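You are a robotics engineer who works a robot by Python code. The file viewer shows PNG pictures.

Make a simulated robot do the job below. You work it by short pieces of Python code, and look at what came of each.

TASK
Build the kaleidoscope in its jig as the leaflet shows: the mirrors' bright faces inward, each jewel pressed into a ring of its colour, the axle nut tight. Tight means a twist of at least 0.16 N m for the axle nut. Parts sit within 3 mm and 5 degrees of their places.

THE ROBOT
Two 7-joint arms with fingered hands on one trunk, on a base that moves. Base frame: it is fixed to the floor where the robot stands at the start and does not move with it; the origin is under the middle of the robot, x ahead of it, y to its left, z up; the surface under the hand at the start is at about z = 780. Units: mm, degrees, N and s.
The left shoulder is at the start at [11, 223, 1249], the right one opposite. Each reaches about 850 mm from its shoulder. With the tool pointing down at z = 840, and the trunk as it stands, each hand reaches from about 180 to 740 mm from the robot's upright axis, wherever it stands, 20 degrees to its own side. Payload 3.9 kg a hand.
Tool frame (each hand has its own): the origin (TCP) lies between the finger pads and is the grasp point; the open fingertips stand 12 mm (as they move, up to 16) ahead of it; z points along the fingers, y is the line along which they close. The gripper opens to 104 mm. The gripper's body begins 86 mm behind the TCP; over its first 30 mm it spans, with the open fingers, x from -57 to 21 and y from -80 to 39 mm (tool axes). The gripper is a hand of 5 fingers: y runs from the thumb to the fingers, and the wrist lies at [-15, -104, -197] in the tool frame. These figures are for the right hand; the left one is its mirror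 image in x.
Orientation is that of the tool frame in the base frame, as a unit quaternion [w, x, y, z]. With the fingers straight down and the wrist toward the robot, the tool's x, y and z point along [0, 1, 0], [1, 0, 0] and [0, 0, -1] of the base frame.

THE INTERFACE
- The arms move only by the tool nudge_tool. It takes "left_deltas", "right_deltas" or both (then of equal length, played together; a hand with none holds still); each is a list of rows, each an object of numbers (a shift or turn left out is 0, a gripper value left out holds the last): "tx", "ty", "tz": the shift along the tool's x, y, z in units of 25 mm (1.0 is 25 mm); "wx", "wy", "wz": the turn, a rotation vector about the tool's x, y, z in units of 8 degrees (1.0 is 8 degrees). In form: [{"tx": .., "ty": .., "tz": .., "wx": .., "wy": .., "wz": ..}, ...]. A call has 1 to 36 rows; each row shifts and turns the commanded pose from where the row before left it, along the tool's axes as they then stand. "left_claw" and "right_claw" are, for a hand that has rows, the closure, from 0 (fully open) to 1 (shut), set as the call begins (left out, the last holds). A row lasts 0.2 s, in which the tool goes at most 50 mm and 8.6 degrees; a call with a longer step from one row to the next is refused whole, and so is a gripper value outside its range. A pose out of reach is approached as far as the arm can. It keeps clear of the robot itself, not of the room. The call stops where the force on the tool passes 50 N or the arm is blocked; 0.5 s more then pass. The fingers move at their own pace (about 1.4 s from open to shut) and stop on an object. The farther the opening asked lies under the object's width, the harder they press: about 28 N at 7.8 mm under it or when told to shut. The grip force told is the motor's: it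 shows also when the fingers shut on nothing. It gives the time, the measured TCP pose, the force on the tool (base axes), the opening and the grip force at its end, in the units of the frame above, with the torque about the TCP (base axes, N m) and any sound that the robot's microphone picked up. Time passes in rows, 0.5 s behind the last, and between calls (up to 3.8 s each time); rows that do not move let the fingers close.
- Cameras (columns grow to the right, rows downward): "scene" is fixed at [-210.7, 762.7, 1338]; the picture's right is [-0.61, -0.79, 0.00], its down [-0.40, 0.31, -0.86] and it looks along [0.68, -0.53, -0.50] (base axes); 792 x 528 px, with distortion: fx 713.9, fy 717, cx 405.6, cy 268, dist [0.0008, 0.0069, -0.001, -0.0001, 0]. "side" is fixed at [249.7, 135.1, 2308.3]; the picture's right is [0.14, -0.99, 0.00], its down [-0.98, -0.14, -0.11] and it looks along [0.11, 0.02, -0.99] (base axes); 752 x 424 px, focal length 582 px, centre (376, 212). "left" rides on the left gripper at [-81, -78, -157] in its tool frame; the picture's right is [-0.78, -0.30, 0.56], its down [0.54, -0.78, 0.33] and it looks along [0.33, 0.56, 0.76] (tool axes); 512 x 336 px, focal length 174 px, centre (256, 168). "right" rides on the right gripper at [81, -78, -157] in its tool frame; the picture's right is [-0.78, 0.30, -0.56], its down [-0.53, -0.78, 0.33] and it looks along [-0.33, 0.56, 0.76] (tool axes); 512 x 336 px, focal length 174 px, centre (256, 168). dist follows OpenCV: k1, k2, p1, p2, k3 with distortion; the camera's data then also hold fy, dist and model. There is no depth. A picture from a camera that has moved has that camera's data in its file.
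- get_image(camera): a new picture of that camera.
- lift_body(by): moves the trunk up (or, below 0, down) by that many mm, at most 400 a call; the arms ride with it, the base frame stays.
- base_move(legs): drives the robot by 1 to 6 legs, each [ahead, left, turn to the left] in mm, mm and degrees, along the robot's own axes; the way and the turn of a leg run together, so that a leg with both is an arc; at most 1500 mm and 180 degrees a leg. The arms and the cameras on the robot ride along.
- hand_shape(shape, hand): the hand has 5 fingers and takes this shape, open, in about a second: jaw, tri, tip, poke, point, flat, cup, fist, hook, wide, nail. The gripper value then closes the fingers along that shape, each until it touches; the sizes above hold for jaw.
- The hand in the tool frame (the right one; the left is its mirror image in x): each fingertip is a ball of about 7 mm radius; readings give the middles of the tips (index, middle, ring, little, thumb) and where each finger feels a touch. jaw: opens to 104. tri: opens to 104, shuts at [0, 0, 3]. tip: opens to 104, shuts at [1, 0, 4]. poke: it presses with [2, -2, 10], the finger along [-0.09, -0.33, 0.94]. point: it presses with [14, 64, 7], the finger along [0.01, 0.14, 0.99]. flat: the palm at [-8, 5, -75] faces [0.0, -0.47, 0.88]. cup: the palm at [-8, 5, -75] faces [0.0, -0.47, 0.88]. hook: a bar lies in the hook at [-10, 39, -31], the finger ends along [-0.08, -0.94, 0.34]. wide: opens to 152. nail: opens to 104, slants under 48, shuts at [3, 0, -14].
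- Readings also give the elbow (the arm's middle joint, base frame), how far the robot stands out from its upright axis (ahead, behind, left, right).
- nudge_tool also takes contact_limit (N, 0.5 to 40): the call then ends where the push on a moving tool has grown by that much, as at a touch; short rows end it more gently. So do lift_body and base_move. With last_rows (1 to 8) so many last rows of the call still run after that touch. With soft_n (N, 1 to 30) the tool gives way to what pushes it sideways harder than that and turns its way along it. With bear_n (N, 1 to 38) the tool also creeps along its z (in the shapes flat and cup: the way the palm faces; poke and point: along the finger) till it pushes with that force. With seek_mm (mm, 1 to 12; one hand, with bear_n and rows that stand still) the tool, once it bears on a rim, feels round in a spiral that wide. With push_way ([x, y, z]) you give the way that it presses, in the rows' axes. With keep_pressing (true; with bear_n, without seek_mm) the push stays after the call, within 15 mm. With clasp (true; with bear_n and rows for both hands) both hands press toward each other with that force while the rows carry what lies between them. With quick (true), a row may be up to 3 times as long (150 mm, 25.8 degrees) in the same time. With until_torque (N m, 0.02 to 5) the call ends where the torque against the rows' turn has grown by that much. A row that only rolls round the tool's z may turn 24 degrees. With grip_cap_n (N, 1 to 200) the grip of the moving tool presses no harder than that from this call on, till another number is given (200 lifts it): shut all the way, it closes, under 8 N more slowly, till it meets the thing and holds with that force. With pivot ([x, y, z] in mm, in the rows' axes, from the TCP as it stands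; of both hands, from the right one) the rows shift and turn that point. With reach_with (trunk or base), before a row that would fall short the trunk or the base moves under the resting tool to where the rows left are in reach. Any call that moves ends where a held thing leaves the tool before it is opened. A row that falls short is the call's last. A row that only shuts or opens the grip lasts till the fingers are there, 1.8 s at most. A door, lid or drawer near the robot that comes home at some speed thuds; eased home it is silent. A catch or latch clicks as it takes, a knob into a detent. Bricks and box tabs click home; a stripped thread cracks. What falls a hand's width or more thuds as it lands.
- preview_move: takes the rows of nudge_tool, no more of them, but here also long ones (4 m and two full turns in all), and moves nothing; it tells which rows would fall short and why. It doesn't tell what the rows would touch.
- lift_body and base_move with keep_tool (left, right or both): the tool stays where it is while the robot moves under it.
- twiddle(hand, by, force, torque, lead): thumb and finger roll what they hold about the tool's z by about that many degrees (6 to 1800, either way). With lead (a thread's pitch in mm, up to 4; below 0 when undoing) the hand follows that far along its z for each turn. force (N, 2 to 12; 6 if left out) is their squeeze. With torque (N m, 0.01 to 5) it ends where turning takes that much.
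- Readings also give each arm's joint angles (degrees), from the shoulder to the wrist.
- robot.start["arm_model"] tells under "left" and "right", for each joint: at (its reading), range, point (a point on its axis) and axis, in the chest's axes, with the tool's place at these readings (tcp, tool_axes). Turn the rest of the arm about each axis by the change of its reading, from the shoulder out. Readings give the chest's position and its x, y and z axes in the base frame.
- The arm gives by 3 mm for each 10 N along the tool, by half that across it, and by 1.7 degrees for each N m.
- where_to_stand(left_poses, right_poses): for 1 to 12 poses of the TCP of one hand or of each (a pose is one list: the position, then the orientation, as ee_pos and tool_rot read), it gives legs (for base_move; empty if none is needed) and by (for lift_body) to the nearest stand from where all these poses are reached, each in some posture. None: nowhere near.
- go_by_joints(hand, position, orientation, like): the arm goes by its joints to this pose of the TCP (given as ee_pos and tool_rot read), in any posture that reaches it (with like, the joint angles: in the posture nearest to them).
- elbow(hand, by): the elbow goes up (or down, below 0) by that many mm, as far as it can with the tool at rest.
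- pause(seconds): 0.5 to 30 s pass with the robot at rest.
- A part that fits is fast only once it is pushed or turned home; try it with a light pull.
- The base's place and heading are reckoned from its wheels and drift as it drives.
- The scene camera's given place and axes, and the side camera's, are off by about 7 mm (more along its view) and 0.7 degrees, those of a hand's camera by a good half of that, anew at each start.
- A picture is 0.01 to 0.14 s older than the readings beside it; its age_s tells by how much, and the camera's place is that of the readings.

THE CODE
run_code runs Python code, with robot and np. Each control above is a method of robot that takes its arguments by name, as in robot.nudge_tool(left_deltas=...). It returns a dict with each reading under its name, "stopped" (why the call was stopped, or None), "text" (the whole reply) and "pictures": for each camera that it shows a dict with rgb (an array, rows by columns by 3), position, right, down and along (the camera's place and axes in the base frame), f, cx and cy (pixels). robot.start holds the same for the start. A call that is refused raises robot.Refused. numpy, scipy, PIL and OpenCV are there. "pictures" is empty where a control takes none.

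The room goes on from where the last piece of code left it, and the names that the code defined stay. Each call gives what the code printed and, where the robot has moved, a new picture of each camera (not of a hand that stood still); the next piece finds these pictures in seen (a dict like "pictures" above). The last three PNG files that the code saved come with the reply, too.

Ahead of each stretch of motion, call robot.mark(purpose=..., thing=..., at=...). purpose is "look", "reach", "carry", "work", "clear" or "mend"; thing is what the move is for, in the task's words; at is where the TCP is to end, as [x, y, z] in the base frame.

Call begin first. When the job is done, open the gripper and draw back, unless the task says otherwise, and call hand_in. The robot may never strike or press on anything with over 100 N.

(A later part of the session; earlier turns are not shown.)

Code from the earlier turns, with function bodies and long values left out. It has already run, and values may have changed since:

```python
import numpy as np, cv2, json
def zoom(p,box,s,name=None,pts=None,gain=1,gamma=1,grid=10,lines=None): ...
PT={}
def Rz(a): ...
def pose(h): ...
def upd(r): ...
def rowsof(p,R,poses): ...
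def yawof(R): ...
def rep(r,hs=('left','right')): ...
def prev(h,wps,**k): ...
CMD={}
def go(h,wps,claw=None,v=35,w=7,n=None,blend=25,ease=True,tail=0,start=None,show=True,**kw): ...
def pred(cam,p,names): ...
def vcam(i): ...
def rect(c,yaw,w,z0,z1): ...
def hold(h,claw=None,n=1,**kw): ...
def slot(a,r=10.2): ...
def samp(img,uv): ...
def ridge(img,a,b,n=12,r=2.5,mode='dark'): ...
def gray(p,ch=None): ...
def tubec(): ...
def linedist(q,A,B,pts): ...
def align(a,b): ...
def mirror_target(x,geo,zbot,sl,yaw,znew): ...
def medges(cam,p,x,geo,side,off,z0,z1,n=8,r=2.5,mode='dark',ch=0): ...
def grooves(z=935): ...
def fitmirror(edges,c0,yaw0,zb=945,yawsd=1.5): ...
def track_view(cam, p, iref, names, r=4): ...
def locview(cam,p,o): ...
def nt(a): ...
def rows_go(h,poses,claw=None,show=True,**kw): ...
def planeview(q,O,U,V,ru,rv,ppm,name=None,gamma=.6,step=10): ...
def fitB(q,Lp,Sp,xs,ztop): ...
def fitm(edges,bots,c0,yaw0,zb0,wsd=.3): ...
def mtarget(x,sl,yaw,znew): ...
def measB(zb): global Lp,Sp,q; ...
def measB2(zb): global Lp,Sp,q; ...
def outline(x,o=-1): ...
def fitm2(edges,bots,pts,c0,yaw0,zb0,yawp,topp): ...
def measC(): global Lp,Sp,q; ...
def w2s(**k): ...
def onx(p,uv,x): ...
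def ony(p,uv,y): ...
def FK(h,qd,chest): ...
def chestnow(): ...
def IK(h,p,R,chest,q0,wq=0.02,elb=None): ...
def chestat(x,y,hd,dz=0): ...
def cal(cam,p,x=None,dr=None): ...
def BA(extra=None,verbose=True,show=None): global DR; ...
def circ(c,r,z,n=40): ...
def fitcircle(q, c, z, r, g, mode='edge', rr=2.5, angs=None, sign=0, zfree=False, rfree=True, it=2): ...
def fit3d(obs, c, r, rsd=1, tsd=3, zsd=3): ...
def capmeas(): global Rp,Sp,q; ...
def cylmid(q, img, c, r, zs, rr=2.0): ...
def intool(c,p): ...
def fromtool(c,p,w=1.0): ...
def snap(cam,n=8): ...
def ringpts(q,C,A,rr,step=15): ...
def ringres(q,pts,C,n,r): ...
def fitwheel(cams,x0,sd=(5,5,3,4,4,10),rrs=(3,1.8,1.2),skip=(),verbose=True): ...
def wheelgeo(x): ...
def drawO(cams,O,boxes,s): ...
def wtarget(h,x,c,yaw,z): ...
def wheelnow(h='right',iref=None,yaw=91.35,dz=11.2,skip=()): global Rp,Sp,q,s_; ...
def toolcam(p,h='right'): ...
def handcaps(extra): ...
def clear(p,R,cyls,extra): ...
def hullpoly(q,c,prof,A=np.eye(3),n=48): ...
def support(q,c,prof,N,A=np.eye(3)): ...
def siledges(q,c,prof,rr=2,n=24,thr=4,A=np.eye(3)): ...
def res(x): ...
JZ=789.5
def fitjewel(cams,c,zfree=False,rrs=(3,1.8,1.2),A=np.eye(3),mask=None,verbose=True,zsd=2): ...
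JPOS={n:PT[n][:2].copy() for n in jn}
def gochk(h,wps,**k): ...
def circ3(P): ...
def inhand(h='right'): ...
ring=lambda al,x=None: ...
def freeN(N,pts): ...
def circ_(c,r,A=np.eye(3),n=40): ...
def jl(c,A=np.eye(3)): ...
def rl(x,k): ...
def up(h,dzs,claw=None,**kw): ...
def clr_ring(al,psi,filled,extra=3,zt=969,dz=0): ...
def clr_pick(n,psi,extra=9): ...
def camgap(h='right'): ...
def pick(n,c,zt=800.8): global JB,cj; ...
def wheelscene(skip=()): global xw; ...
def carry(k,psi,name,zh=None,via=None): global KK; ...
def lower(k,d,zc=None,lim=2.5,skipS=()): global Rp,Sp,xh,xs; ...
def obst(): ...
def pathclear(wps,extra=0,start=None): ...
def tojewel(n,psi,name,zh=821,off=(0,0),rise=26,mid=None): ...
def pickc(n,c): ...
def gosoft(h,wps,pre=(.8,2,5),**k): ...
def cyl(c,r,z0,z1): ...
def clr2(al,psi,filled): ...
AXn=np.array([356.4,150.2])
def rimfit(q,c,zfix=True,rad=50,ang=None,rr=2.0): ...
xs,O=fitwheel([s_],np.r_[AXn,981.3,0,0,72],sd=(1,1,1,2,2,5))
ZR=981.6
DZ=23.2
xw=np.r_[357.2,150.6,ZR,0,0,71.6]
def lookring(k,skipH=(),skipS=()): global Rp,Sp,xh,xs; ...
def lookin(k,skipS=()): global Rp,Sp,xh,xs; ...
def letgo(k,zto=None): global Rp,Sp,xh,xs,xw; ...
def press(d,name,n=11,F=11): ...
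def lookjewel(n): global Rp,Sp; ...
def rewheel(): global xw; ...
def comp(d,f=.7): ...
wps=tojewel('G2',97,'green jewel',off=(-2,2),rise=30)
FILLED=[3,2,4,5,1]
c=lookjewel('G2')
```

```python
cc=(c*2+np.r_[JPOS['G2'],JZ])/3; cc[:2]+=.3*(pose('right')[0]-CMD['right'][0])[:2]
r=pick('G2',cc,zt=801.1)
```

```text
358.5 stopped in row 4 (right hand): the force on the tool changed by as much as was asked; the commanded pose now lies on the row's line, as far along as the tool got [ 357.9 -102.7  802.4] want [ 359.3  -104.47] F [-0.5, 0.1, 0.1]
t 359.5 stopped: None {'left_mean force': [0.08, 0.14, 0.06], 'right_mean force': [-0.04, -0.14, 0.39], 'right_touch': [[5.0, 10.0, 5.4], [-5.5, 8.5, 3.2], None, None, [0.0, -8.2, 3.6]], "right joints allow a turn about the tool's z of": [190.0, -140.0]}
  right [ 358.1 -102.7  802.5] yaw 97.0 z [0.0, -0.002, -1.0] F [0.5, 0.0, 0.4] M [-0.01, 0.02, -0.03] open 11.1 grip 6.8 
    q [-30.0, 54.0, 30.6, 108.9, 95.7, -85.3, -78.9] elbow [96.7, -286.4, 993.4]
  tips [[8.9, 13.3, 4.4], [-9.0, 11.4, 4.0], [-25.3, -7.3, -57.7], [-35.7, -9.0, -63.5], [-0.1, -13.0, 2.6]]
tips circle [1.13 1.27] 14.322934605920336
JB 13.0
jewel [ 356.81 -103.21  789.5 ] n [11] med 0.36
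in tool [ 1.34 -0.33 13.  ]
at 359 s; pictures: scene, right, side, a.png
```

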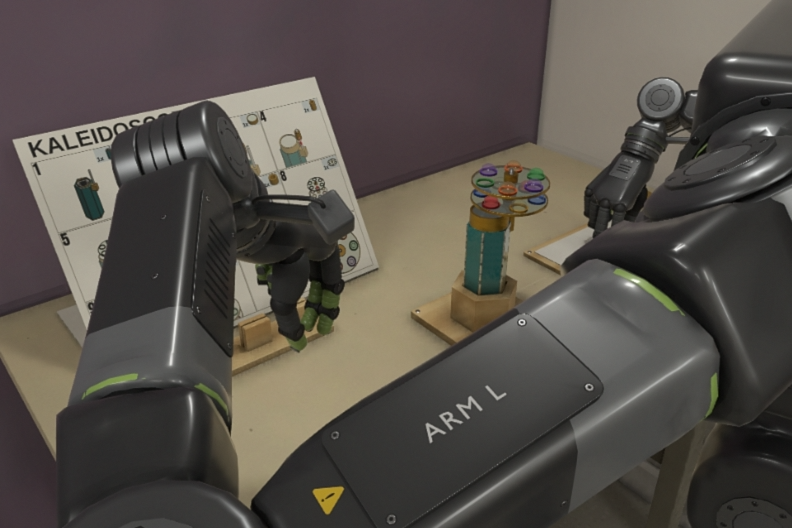

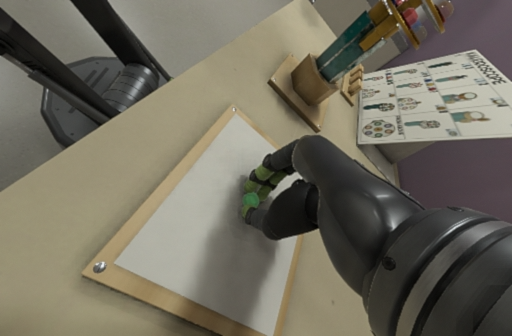

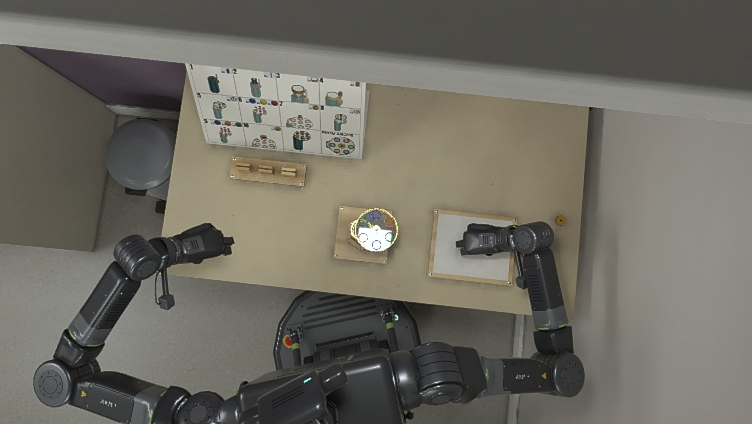

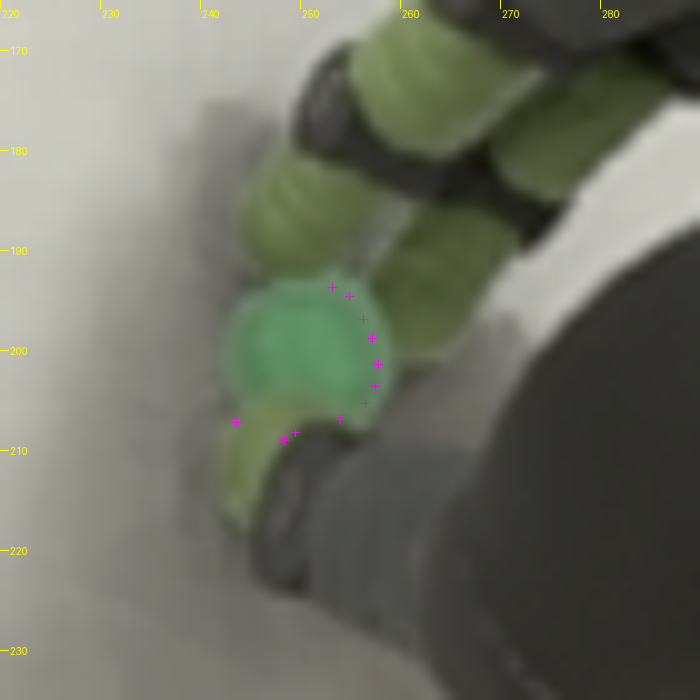

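```python
cj=np.array([.5,.8]); JB=12.3
print([(ps,round(float(clr2(xw[5],ps,[xw[5]+60,xw[5]-60])),1)) for ps in range(91,112,3)])
wps=carry(0,100,'green jewel',via=lambda tg,Rt,Rm:[(np.r_[tg[0]+2,80,tg[2]+22],Rm),(tg+[1,0,20],Rt)]); assert pathclear(wps)>5
r=gosoft('right',wps,pre=(1,4),blend=18); print(r['right_touch'],camgap()); cj=inhand()-[0,.8]
d=lookring(0)
```

```text
[(91, 2.8), (94, 3.5), (97, 4.2), (100, 4.7), (103, 4.0), (106, 3.3), (109, 2.7)]
min clearance 8.4 at [ 369.84  182.52 1001.5 ]
err [-0.14 -0.22 -1.8 ]
t 364.0 stopped: None {'right_touch': [[4.9, 7.6, 4.2], [-4.9, 7.9, 4.1], None, None, [-0.1, -8.5, 3.5]], "right joints allow a turn about the tool's z of": [20.0, -90.0]}
  right [369.7 182.3 999.7] yaw 100.1 z [-0.006, -0.001, -1.0] F [0.5, 1.5, 1.3] M [-0.01, 0.01, -0.01] open 11.1 grip 7.3 
    q [-36.0, 130.1, 34.5, 123.7, 139.6, -34.1, -46.2] elbow [308.5, -180.0, 1322.8]
[[4.9, 7.6, 4.2], [-4.9, 7.9, 4.1], None, None, [-0.1, -8.5, 3.5]] 106.96039081664573
tips circle [1.51 0.09] 14.198157681708183
wheel [357.82 149.27 981.38  -0.94   0.03  68.86] n 115 med 0.78 sd [0.13 0.12 0.37 0.48 0.27 0.14]
jewel [369.87 182.33 987.41] n [18] med 0.81
ring in tool: kin [ 0.21  0.98 18.1 ] hand [-0.77 -0.52 18.13]  jewel in tool: tips [ 1.51 -0.21] hand [-0.25 -0.   12.29]
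at 364 s; pictures: scene, right, side, a.png
```

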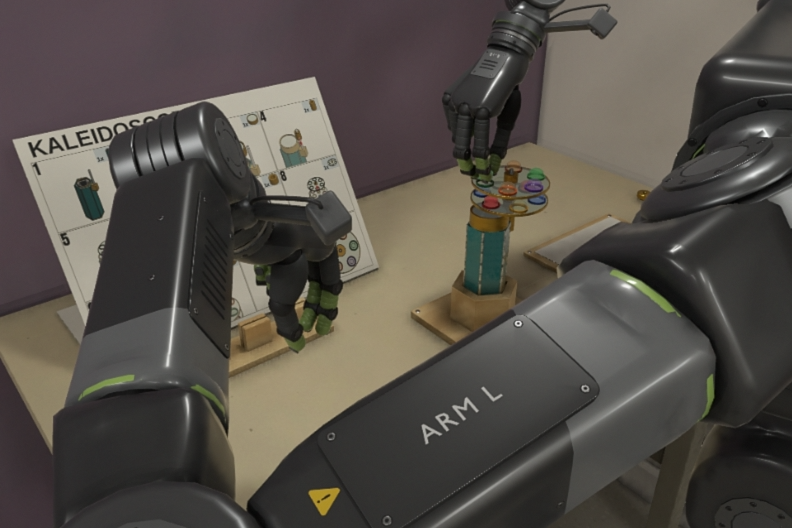

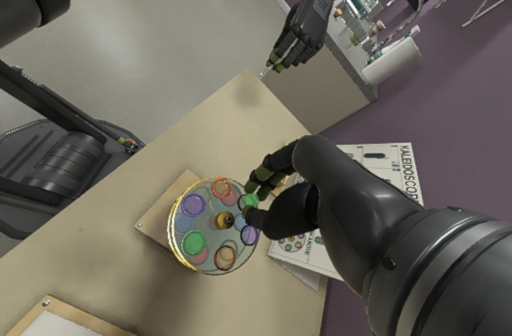

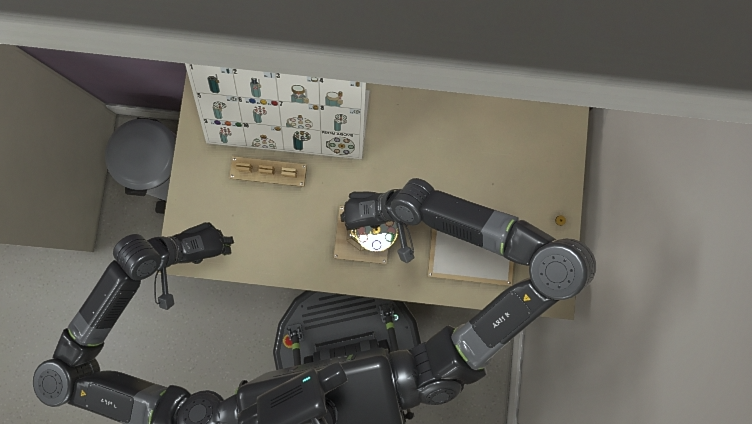

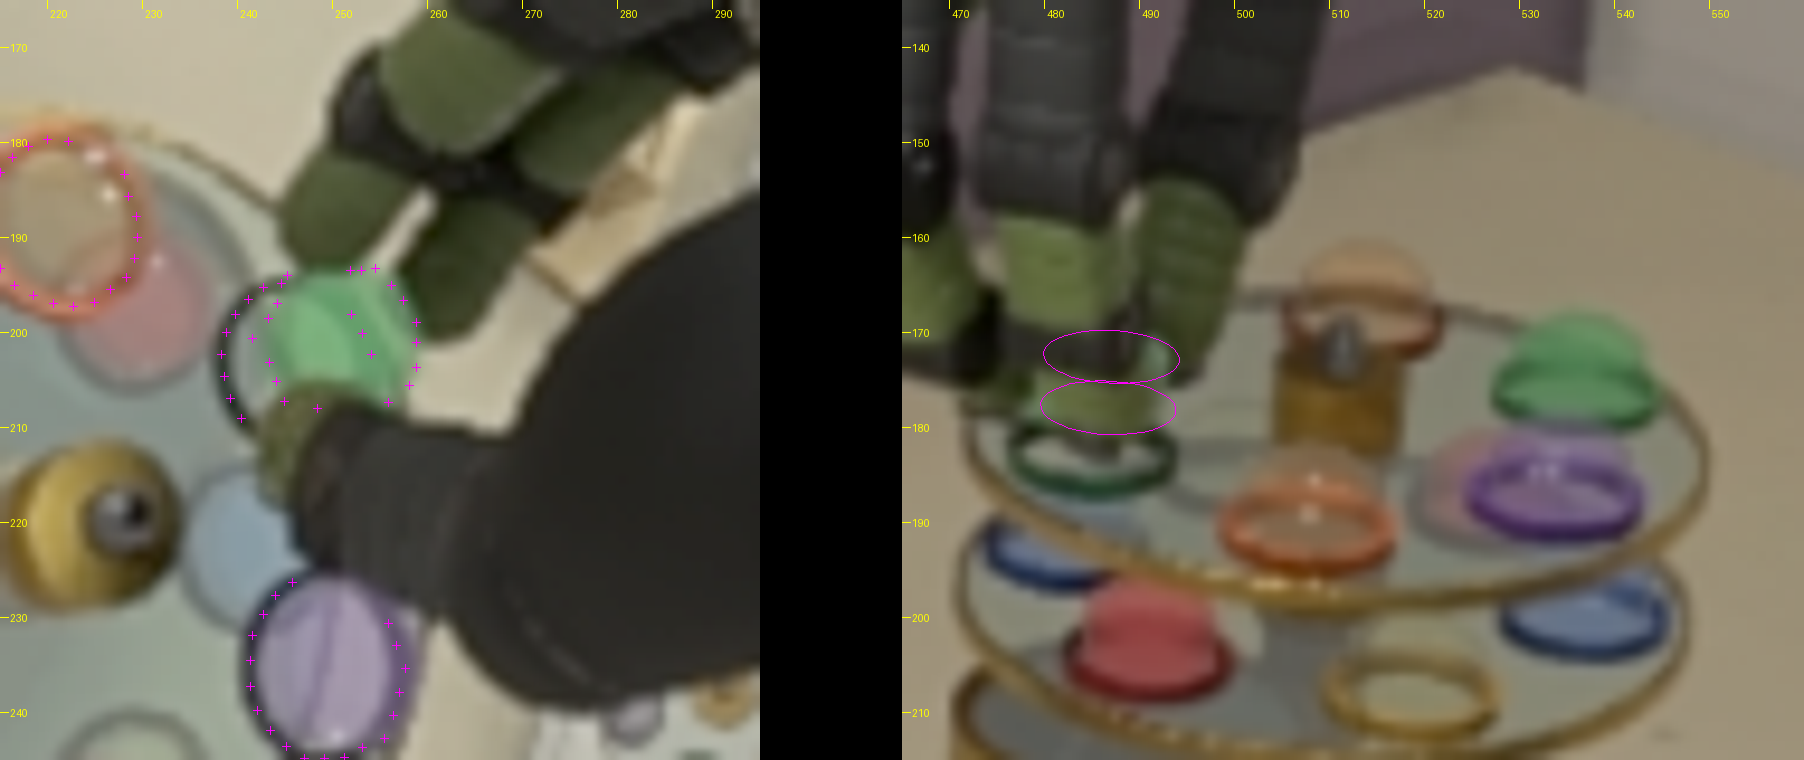

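```python
cj=np.array([.3,.2])
lower(0,comp([-.5,-.1],.5))
```

```text
shift [-0.42 -0.2 ]
365.5 None [370.3 182.4 991.5] want [370.14 182.18] F [0.1, -0.4, 1.1] [[4.4, 7.8, 4.3], [-5.3, 8.1, 6.3], None, None, [0.1, -7.5, 3.9]] None
wheel [357.95 149.5  981.83   0.68   3.99  68.61] n 115 med 0.60 sd [0.11 0.11 0.33 0.41 0.37 0.15]
ring in tool: kin [ 0.59  0.71 11.93] hand [-0.4  -0.46 12.09] jewel [0.3 0.2] 12.3
at 366 s; pictures: scene, right, side, a.png
```

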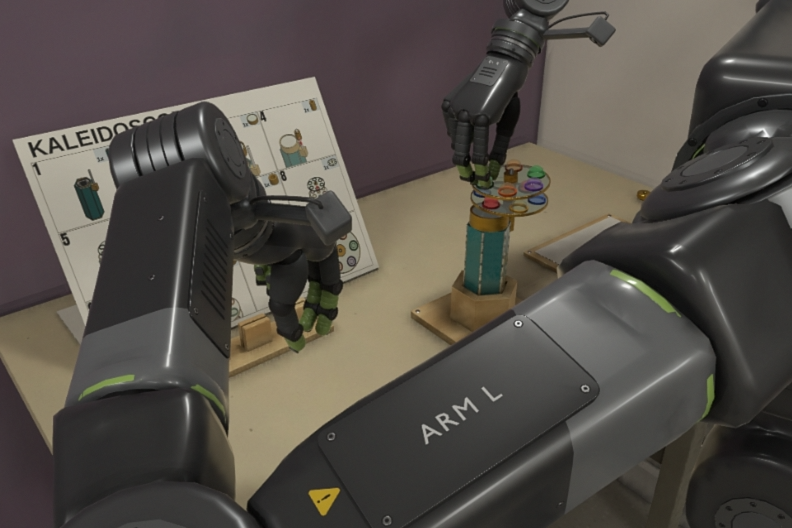

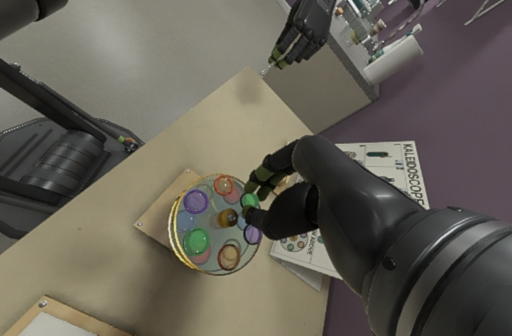

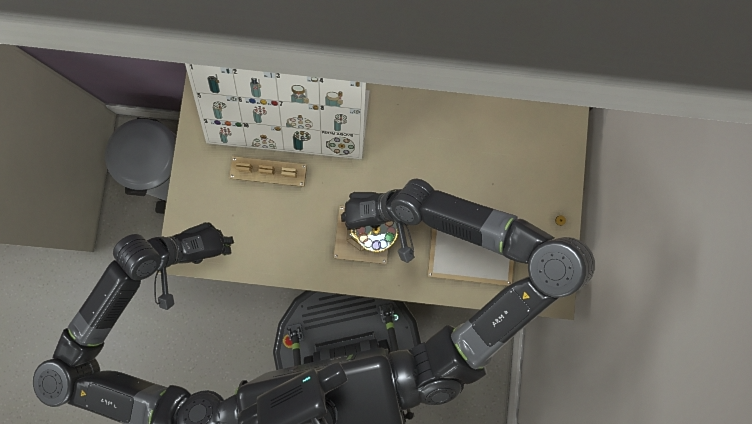

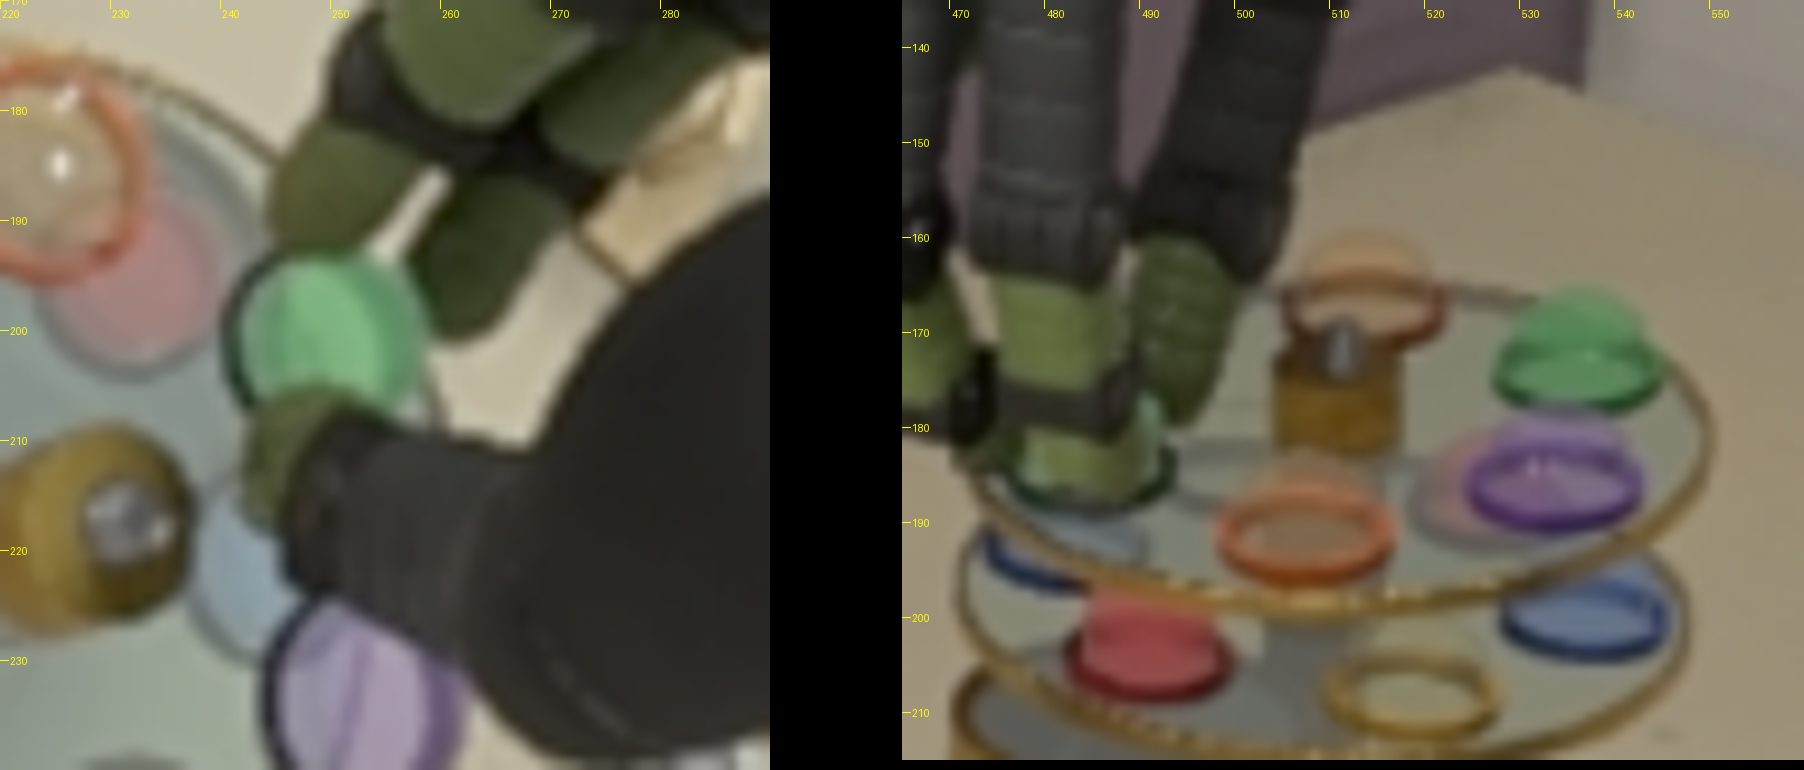

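```python
import inspect
print(xw, xs, FILLED, PT, AXn, ZR, DZ)
print(pose('right'))
```

```text
[356.79 150.5  981.6    0.     0.    69.22] [356.79 150.5  982.2    1.53   4.02  68.61] [3, 2, 4, 5, 1] {'B1': array([ 401.09, -175.59,  795.05]), 'B2': array([315.58, -75.35, 795.04]), 'G1': array([417.09, -65.06, 795.04]), 'G2': array([ 358.21, -104.3 ,  795.04]), 'J_fl': array([417.22, 249.25, 792.15]), 'J_fr': array([420.32, 123.52, 792.17]), 'J_nl': array([291.36, 246.27, 792.14]), 'J_nr': array([294.53, 120.35, 792.2 ]), 'O1': array([361.6 , -42.29, 795.07]), 'O2': array([ 379.58, -145.74,  795.03]), 'P1': array([ 327.33, -107.83,  795.09]), 'P2': array([ 302.55, -175.24,  794.98]), 'R1': array([ 406.89, -107.2 ,  795.07]), 'R2': array([ 341.39, -155.85,  795.05]), 'R_nl': array([463.62, 549.98, 790.31]), 'R_nr': array([468.1 , 364.68, 790.36]), 'T_fl': array([443.32,   0.18, 788.5 ]), 'T_fr': array([ 447.89, -205.31,  788.61]), 'T_nl': array([277.39,  -3.6 , 788.55]), 'T_nr': array([ 282.57, -209.46,  788.61]), 'Y1': array([404.17, -28.21, 795.16]), 'Y2': array([326.02, -30.85, 795.13]), 'axle': array([356.26, 150.27, 995.92]), 'cap': array([709.32,  53.5 , 798.65]), 'nut': array([ 462.9 , -325.28,  793.82]), 'sL': array([ 589.96, -276.01,  803.76]), 'sS': array([ 715.65, -270.7 ,  792.36]), 'w1': array([ 550.17, -141.16,  794.38]), 'w2': array([353.38, 505.26, 793.48]), 'H0': array([383.25, 185.2 , 933.  ]), 'H5': array([369.94, 161.27, 932.96]), 'R_fr': array([514.19, 365.67, 790.35]), 'R_fl': array([509.59, 551.54, 790.28]), 'cap_old': array([706.83,  54.85, 800.68])} [356.4 150.2] 981.6 23.2
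(array([370.3, 182.4, 991.5]), array([[-0.98, -0.18, -0.01],
       [-0.18,  0.98, -0.  ],
       [ 0.01,  0.  , -1.  ]]))
at 366 s; pictures: none, as the robot has not moved
```

```python
Sp=snap('scene',16); Rp=snap('right',8); Dp=snap('side',16)
zoom(Sp,(460,120,570,230),8,'a.png')
zoom(Rp,(0,0,512,336),2,'b.png',grid=50)
zoom(Dp,(0,0,752,424),1.8,'c.png',grid=50)
import os; print(sorted(os.listdir('.'))); print(os.getcwd())
```

```text
['.link', '.mark', '.new', '.shown', 'a.png', 'b.png', 'c.png', 'now.json', 'pics', 'printed.txt']
/workdir/runs/start0
at 366 s; pictures: a.png, b.png, c.png
```

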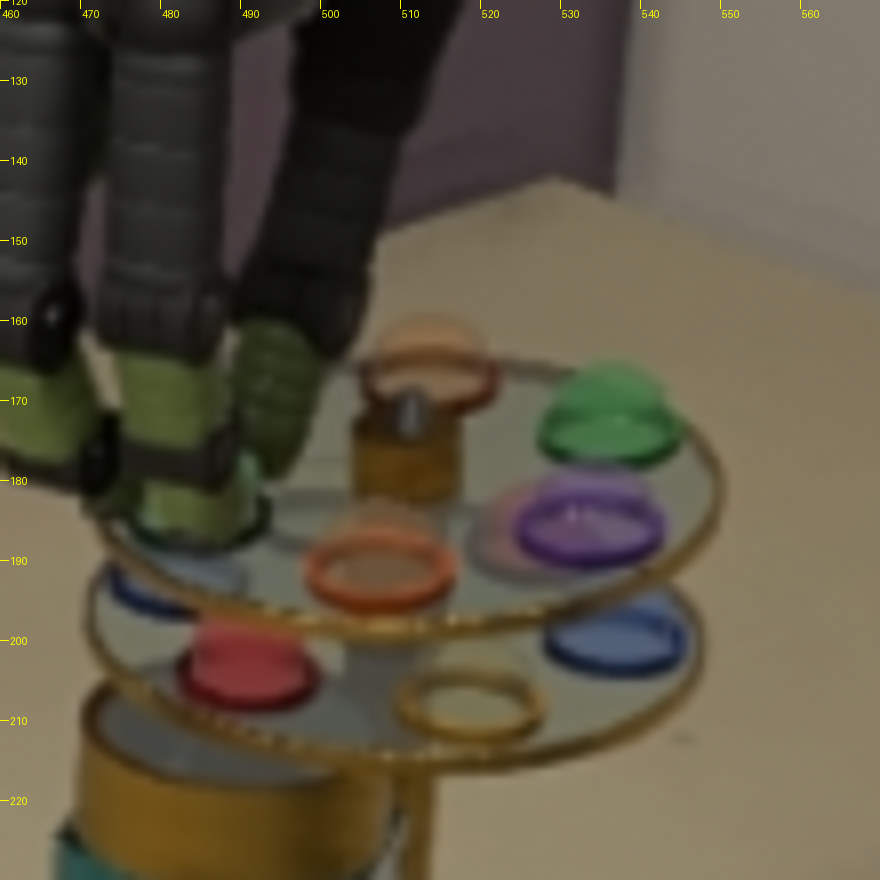

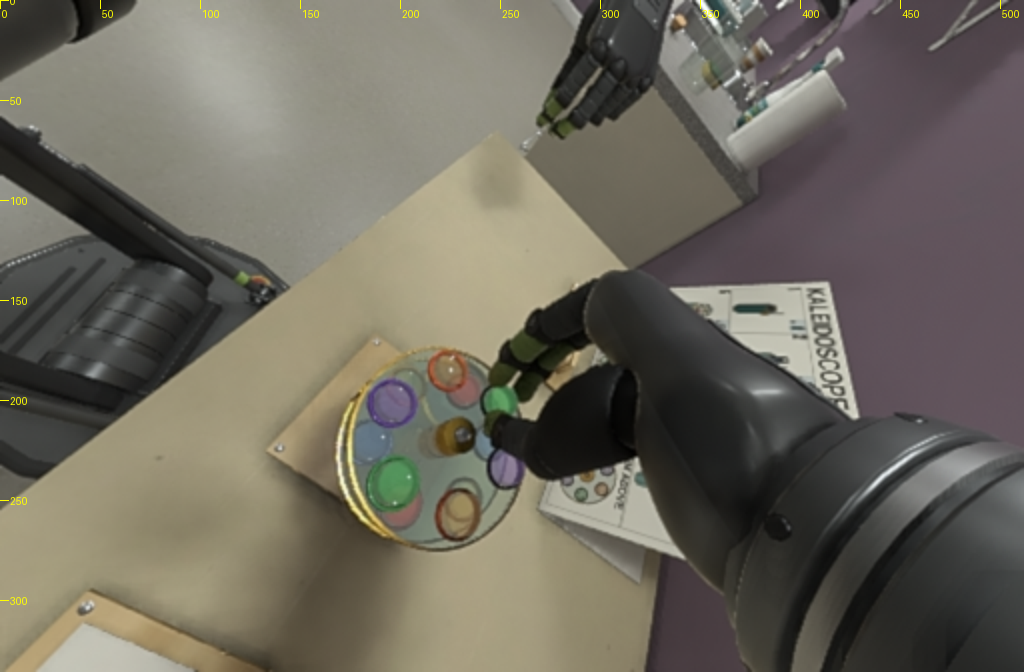

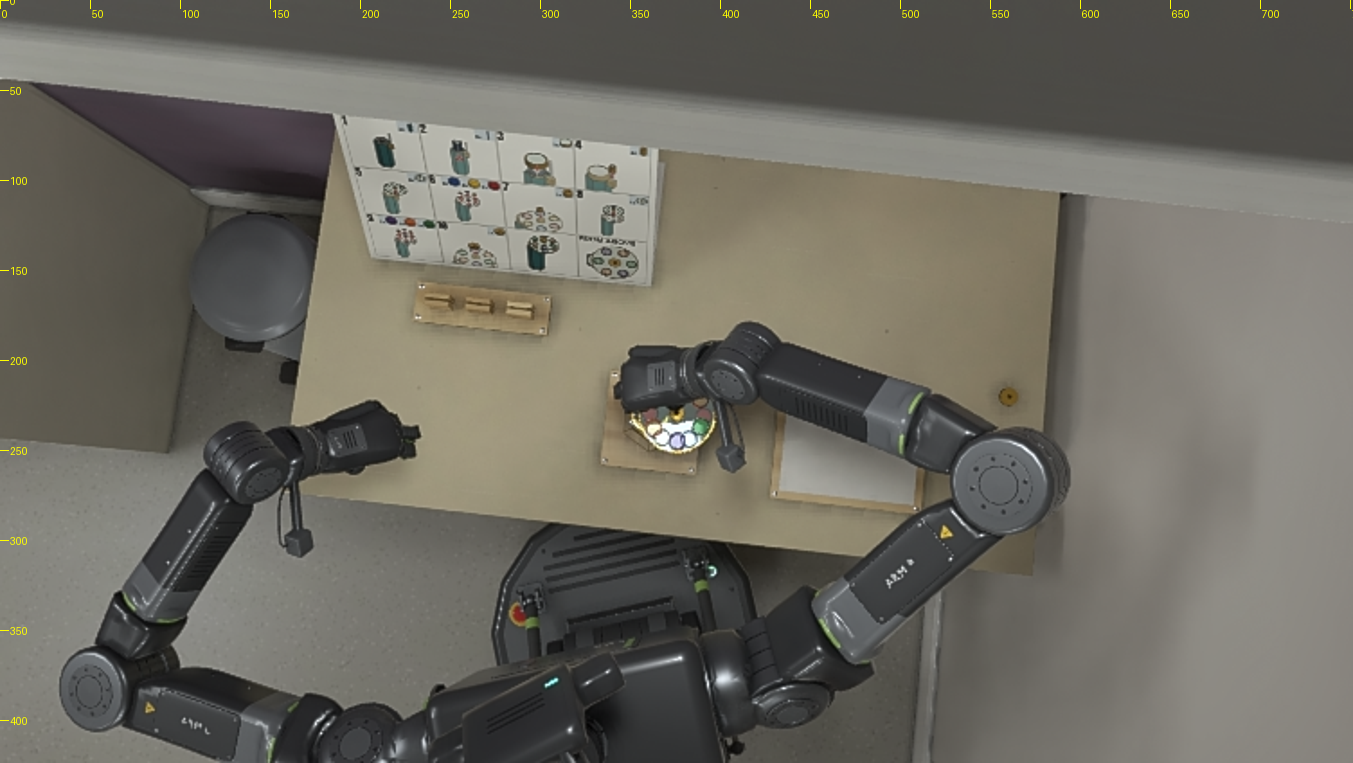

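```python
p,R=pose('right'); c=np.array([356.8,150.6,0]); tot=22.4
ps=[]
for f in (.12,.35,.62,.87,1.0):
    A=Rz(tot*f); ps.append((c+A@(p-c),A@R))
print(robot.preview_move(right_deltas=rowsof(p,R,ps))['text'][:200])
robot.mark(purpose='carry',thing='green jewel',at=ps[-1][0].tolist())
r=rows_go('right',ps,contact_limit=4)
print('camgap',camgap(), r.get('heard'))
xw[5]=xs[5]=68.6+tot
lookin(0)
print(wheelscene(skip=(0,)))
```

```text
every row is in reach
right fingertips at the last pose, as now bent (base frame): [[343.0, 190.0, 986.0], [359.0, 199.0, 986.0], [380.0, 195.0, 1055.0], [392.0, 200.0, 1061.0], [365.0, 173.0, 987.0]]
err [ 1.24  0.35 -0.2 ]
t 366.9 stopped: None {'right_touch': [[4.3, 7.3, 3.8], [-5.1, 7.7, 5.9], None, None, [0.3, -10.1, 5.0]], "right joints allow a turn about the tool's z of": [40.0, -70.0]}
  right [358.4 185.5 991.3] yaw 122.3 z [0.002, -0.001, -1.0] F [0.9, 0.0, 2.8] M [0.0, 0.01, 0.0] open 10.7 grip 7.0 
    q [-47.0, 130.5, 45.1, 117.9, 144.1, -47.8, -67.4] elbow [335.5, -164.0, 1295.2]
camgap 99.36145531467221 None
wheel [358.12 150.07 982.21  -1.37   3.81  89.28] n 109 med 0.44 sd [0.09 0.14 0.31 0.37 0.36 0.15]
ring in tool: kin [ 1.06  0.56 11.72] hand [ 0.13 -0.51 11.41] jewel [0.3 0.2] 12.3
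wheel [357.01 150.23 981.71  -0.6    5.05  89.11] n 76 med 0.48 sd [0.37 0.41 0.23 0.3  0.29 0.37]
[357.01 150.23 981.71  -0.6    5.05  89.11]
at 367 s; pictures: scene, right, side, a.png
```

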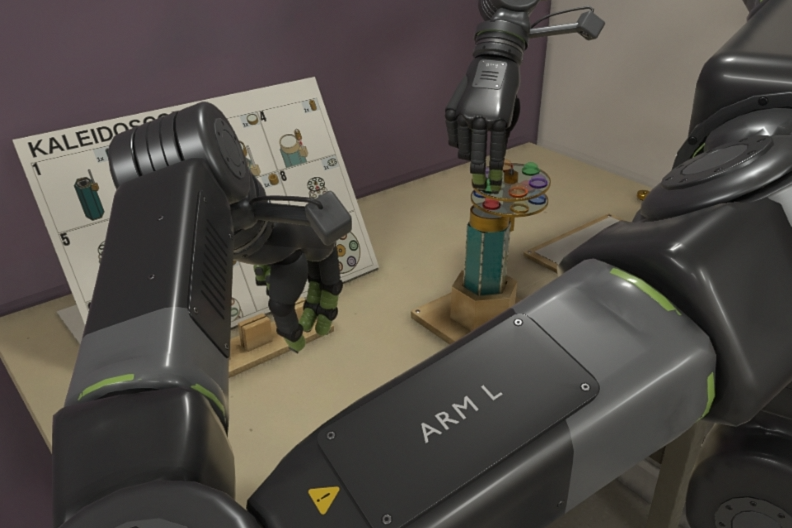

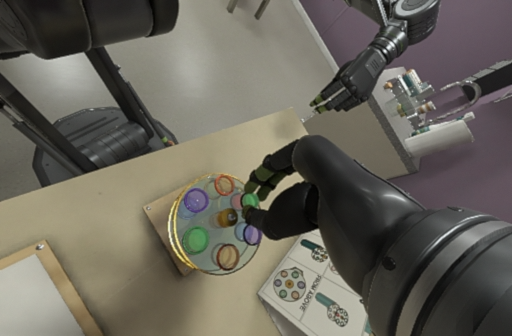

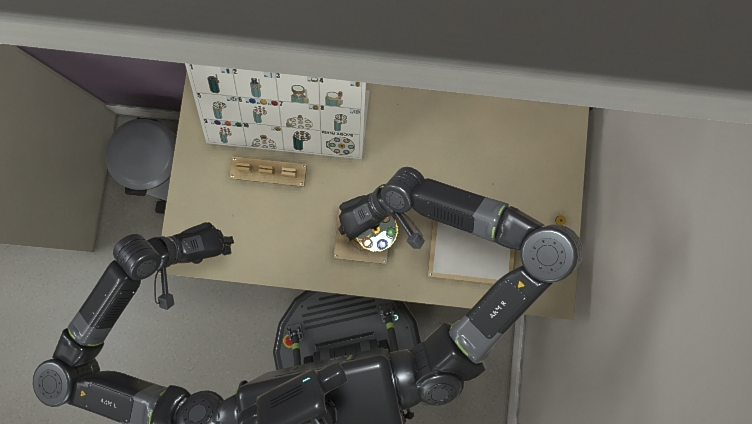

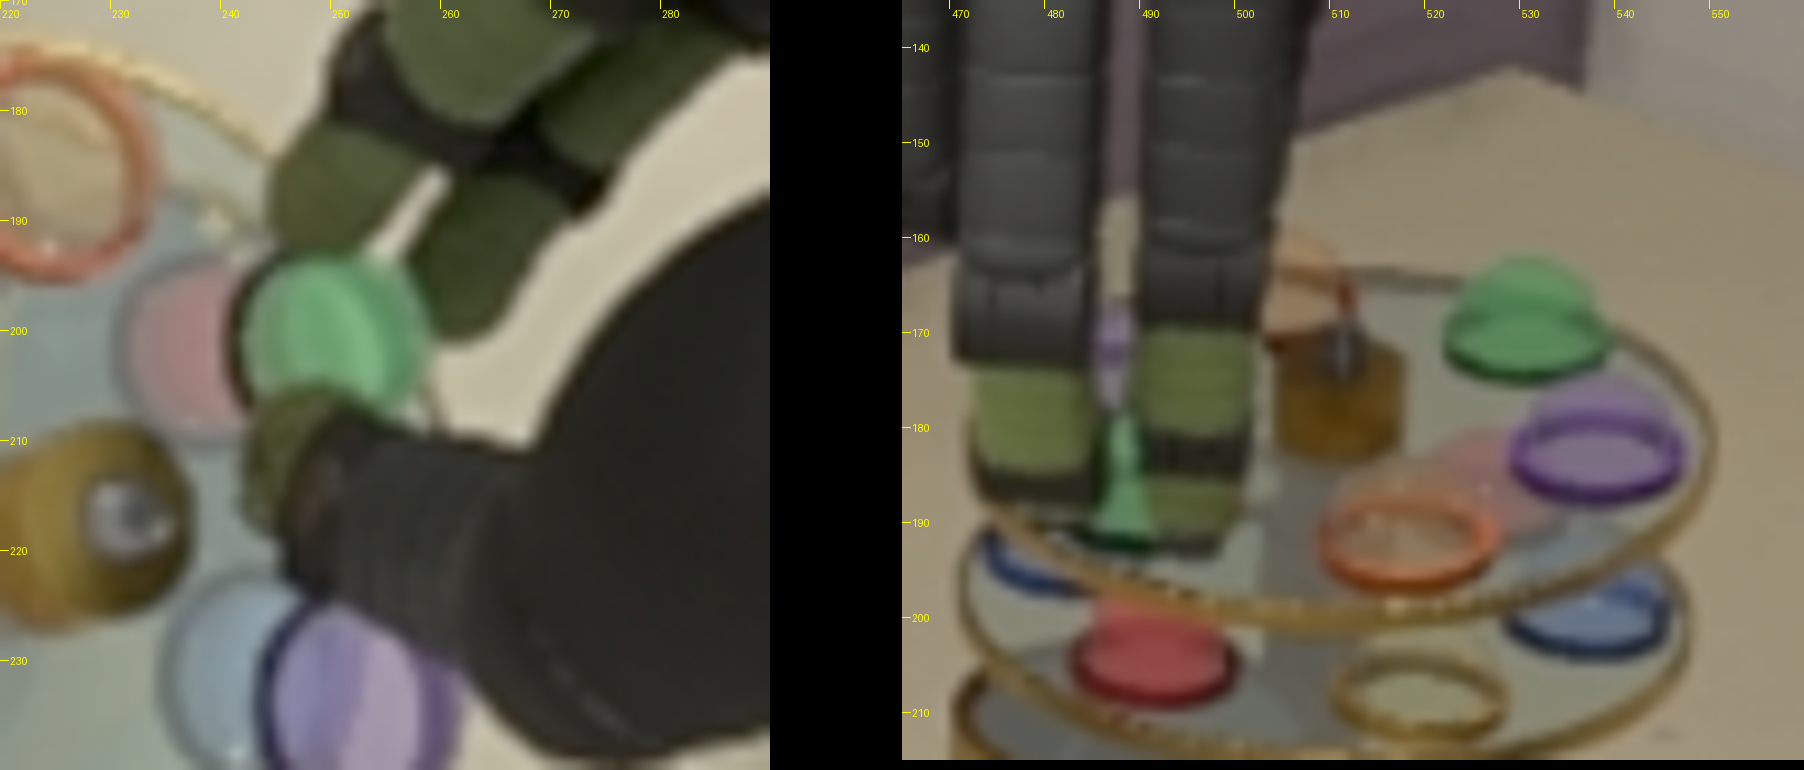

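```python
xw[5]=xs[5]=89.2
robot.mark(purpose='work',thing='green jewel',at=[358.4,185.5,1006])
d=letgo(0); print(d)
```

```text
t 368.7 None [ 357.2  184.9 1004.7] F [-0.8, -0.8, -0.6] open 17.2 touch None heard None
wheel [357.5  149.44 980.75  -1.32  -0.99  89.26] n 125 med 0.66 sd [0.11 0.16 0.41 0.51 0.48 0.18]
ring in tool: kin [-0.36  0.48 23.1 ] hand [-0.37 -0.8  23.33]
[-0.37 -0.37]
at 369 s; pictures: scene, right, side, a.png
```

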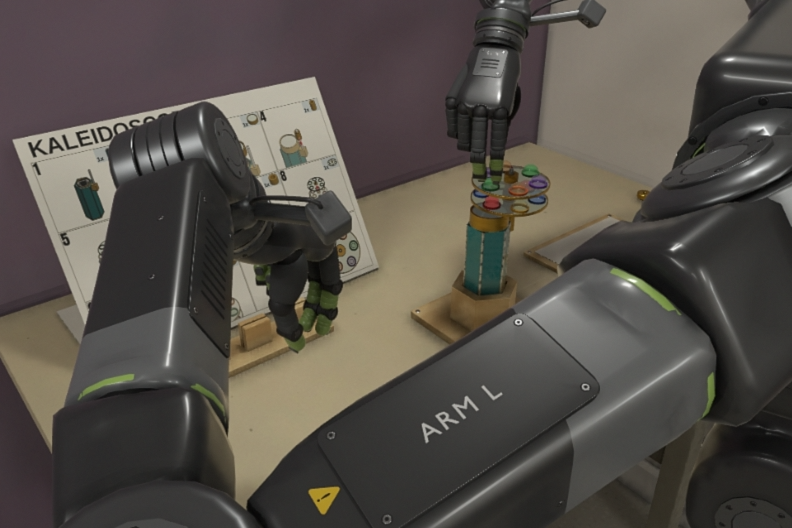

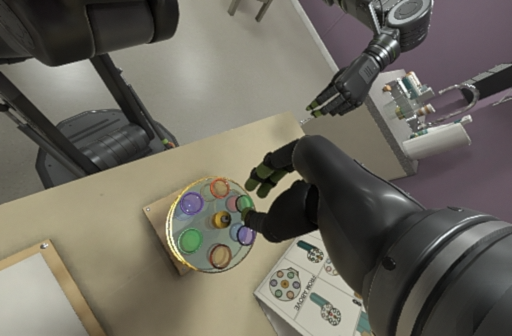

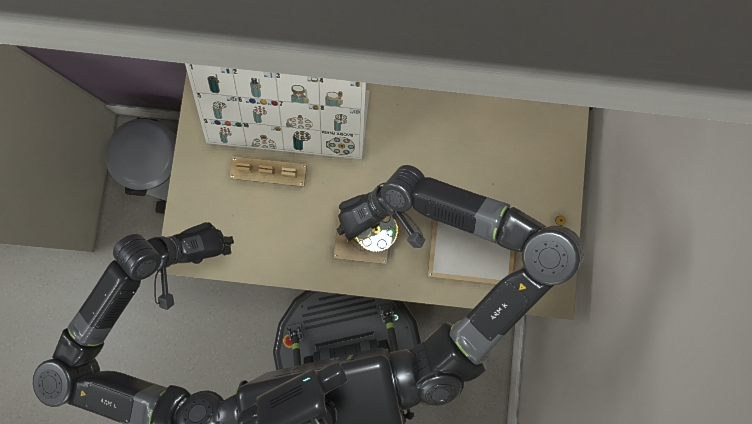

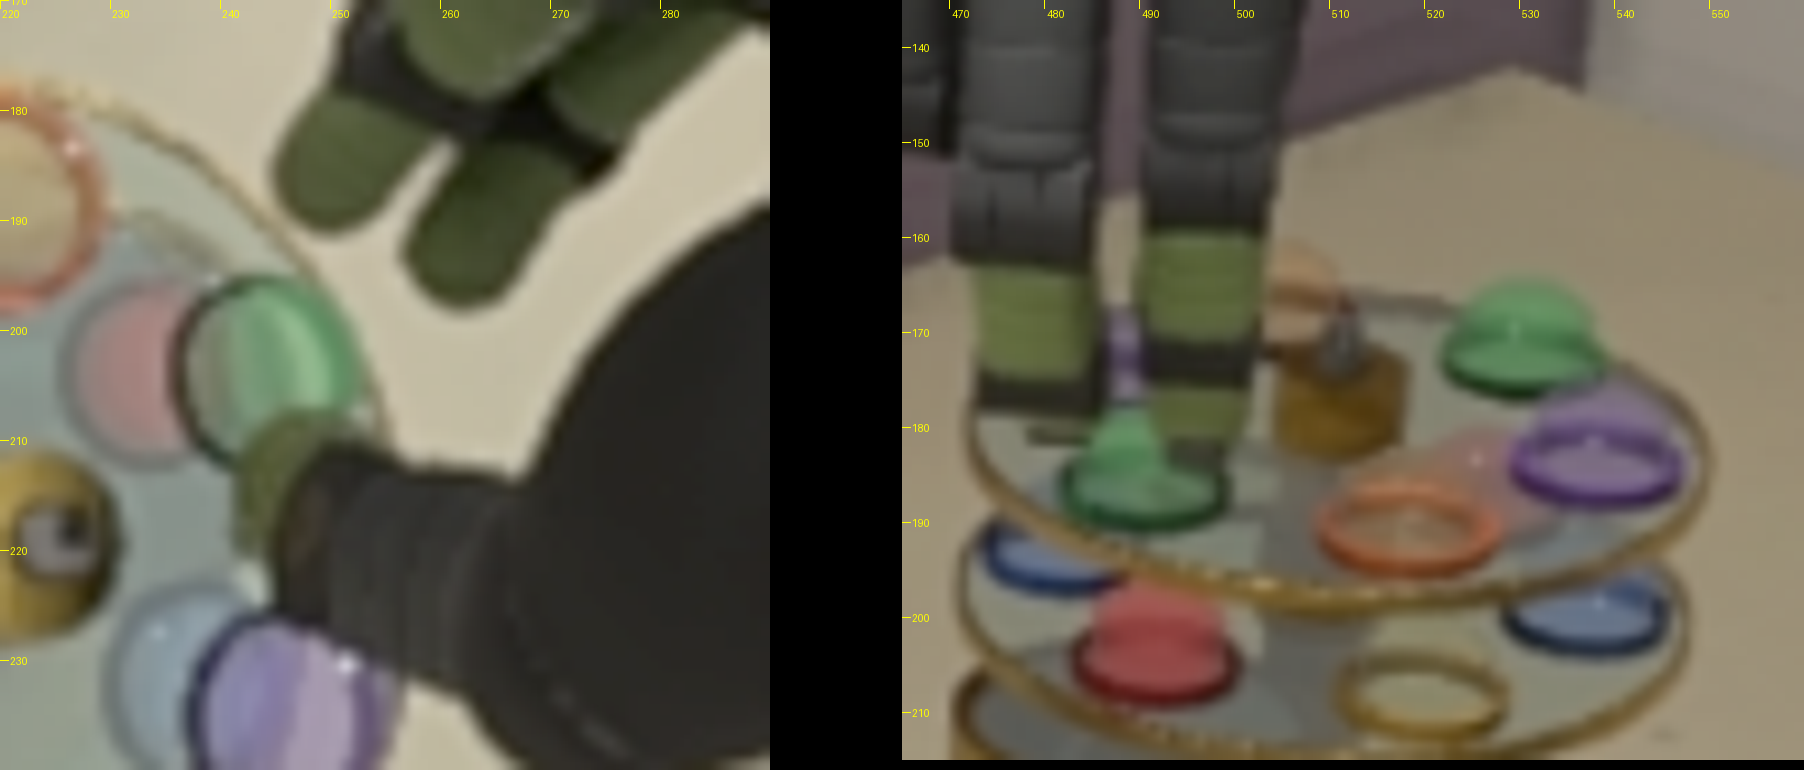

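```python
r=press(d,'green jewel')
```

```text
371.6 None [358.7 184.4 997.1] F [-0.1, 0.5, 10.8] [None, [-5.5, -3.7, 7.1], None, None, None] HEARD snap
at 372 s; pictures: scene, right, side, a.png
```

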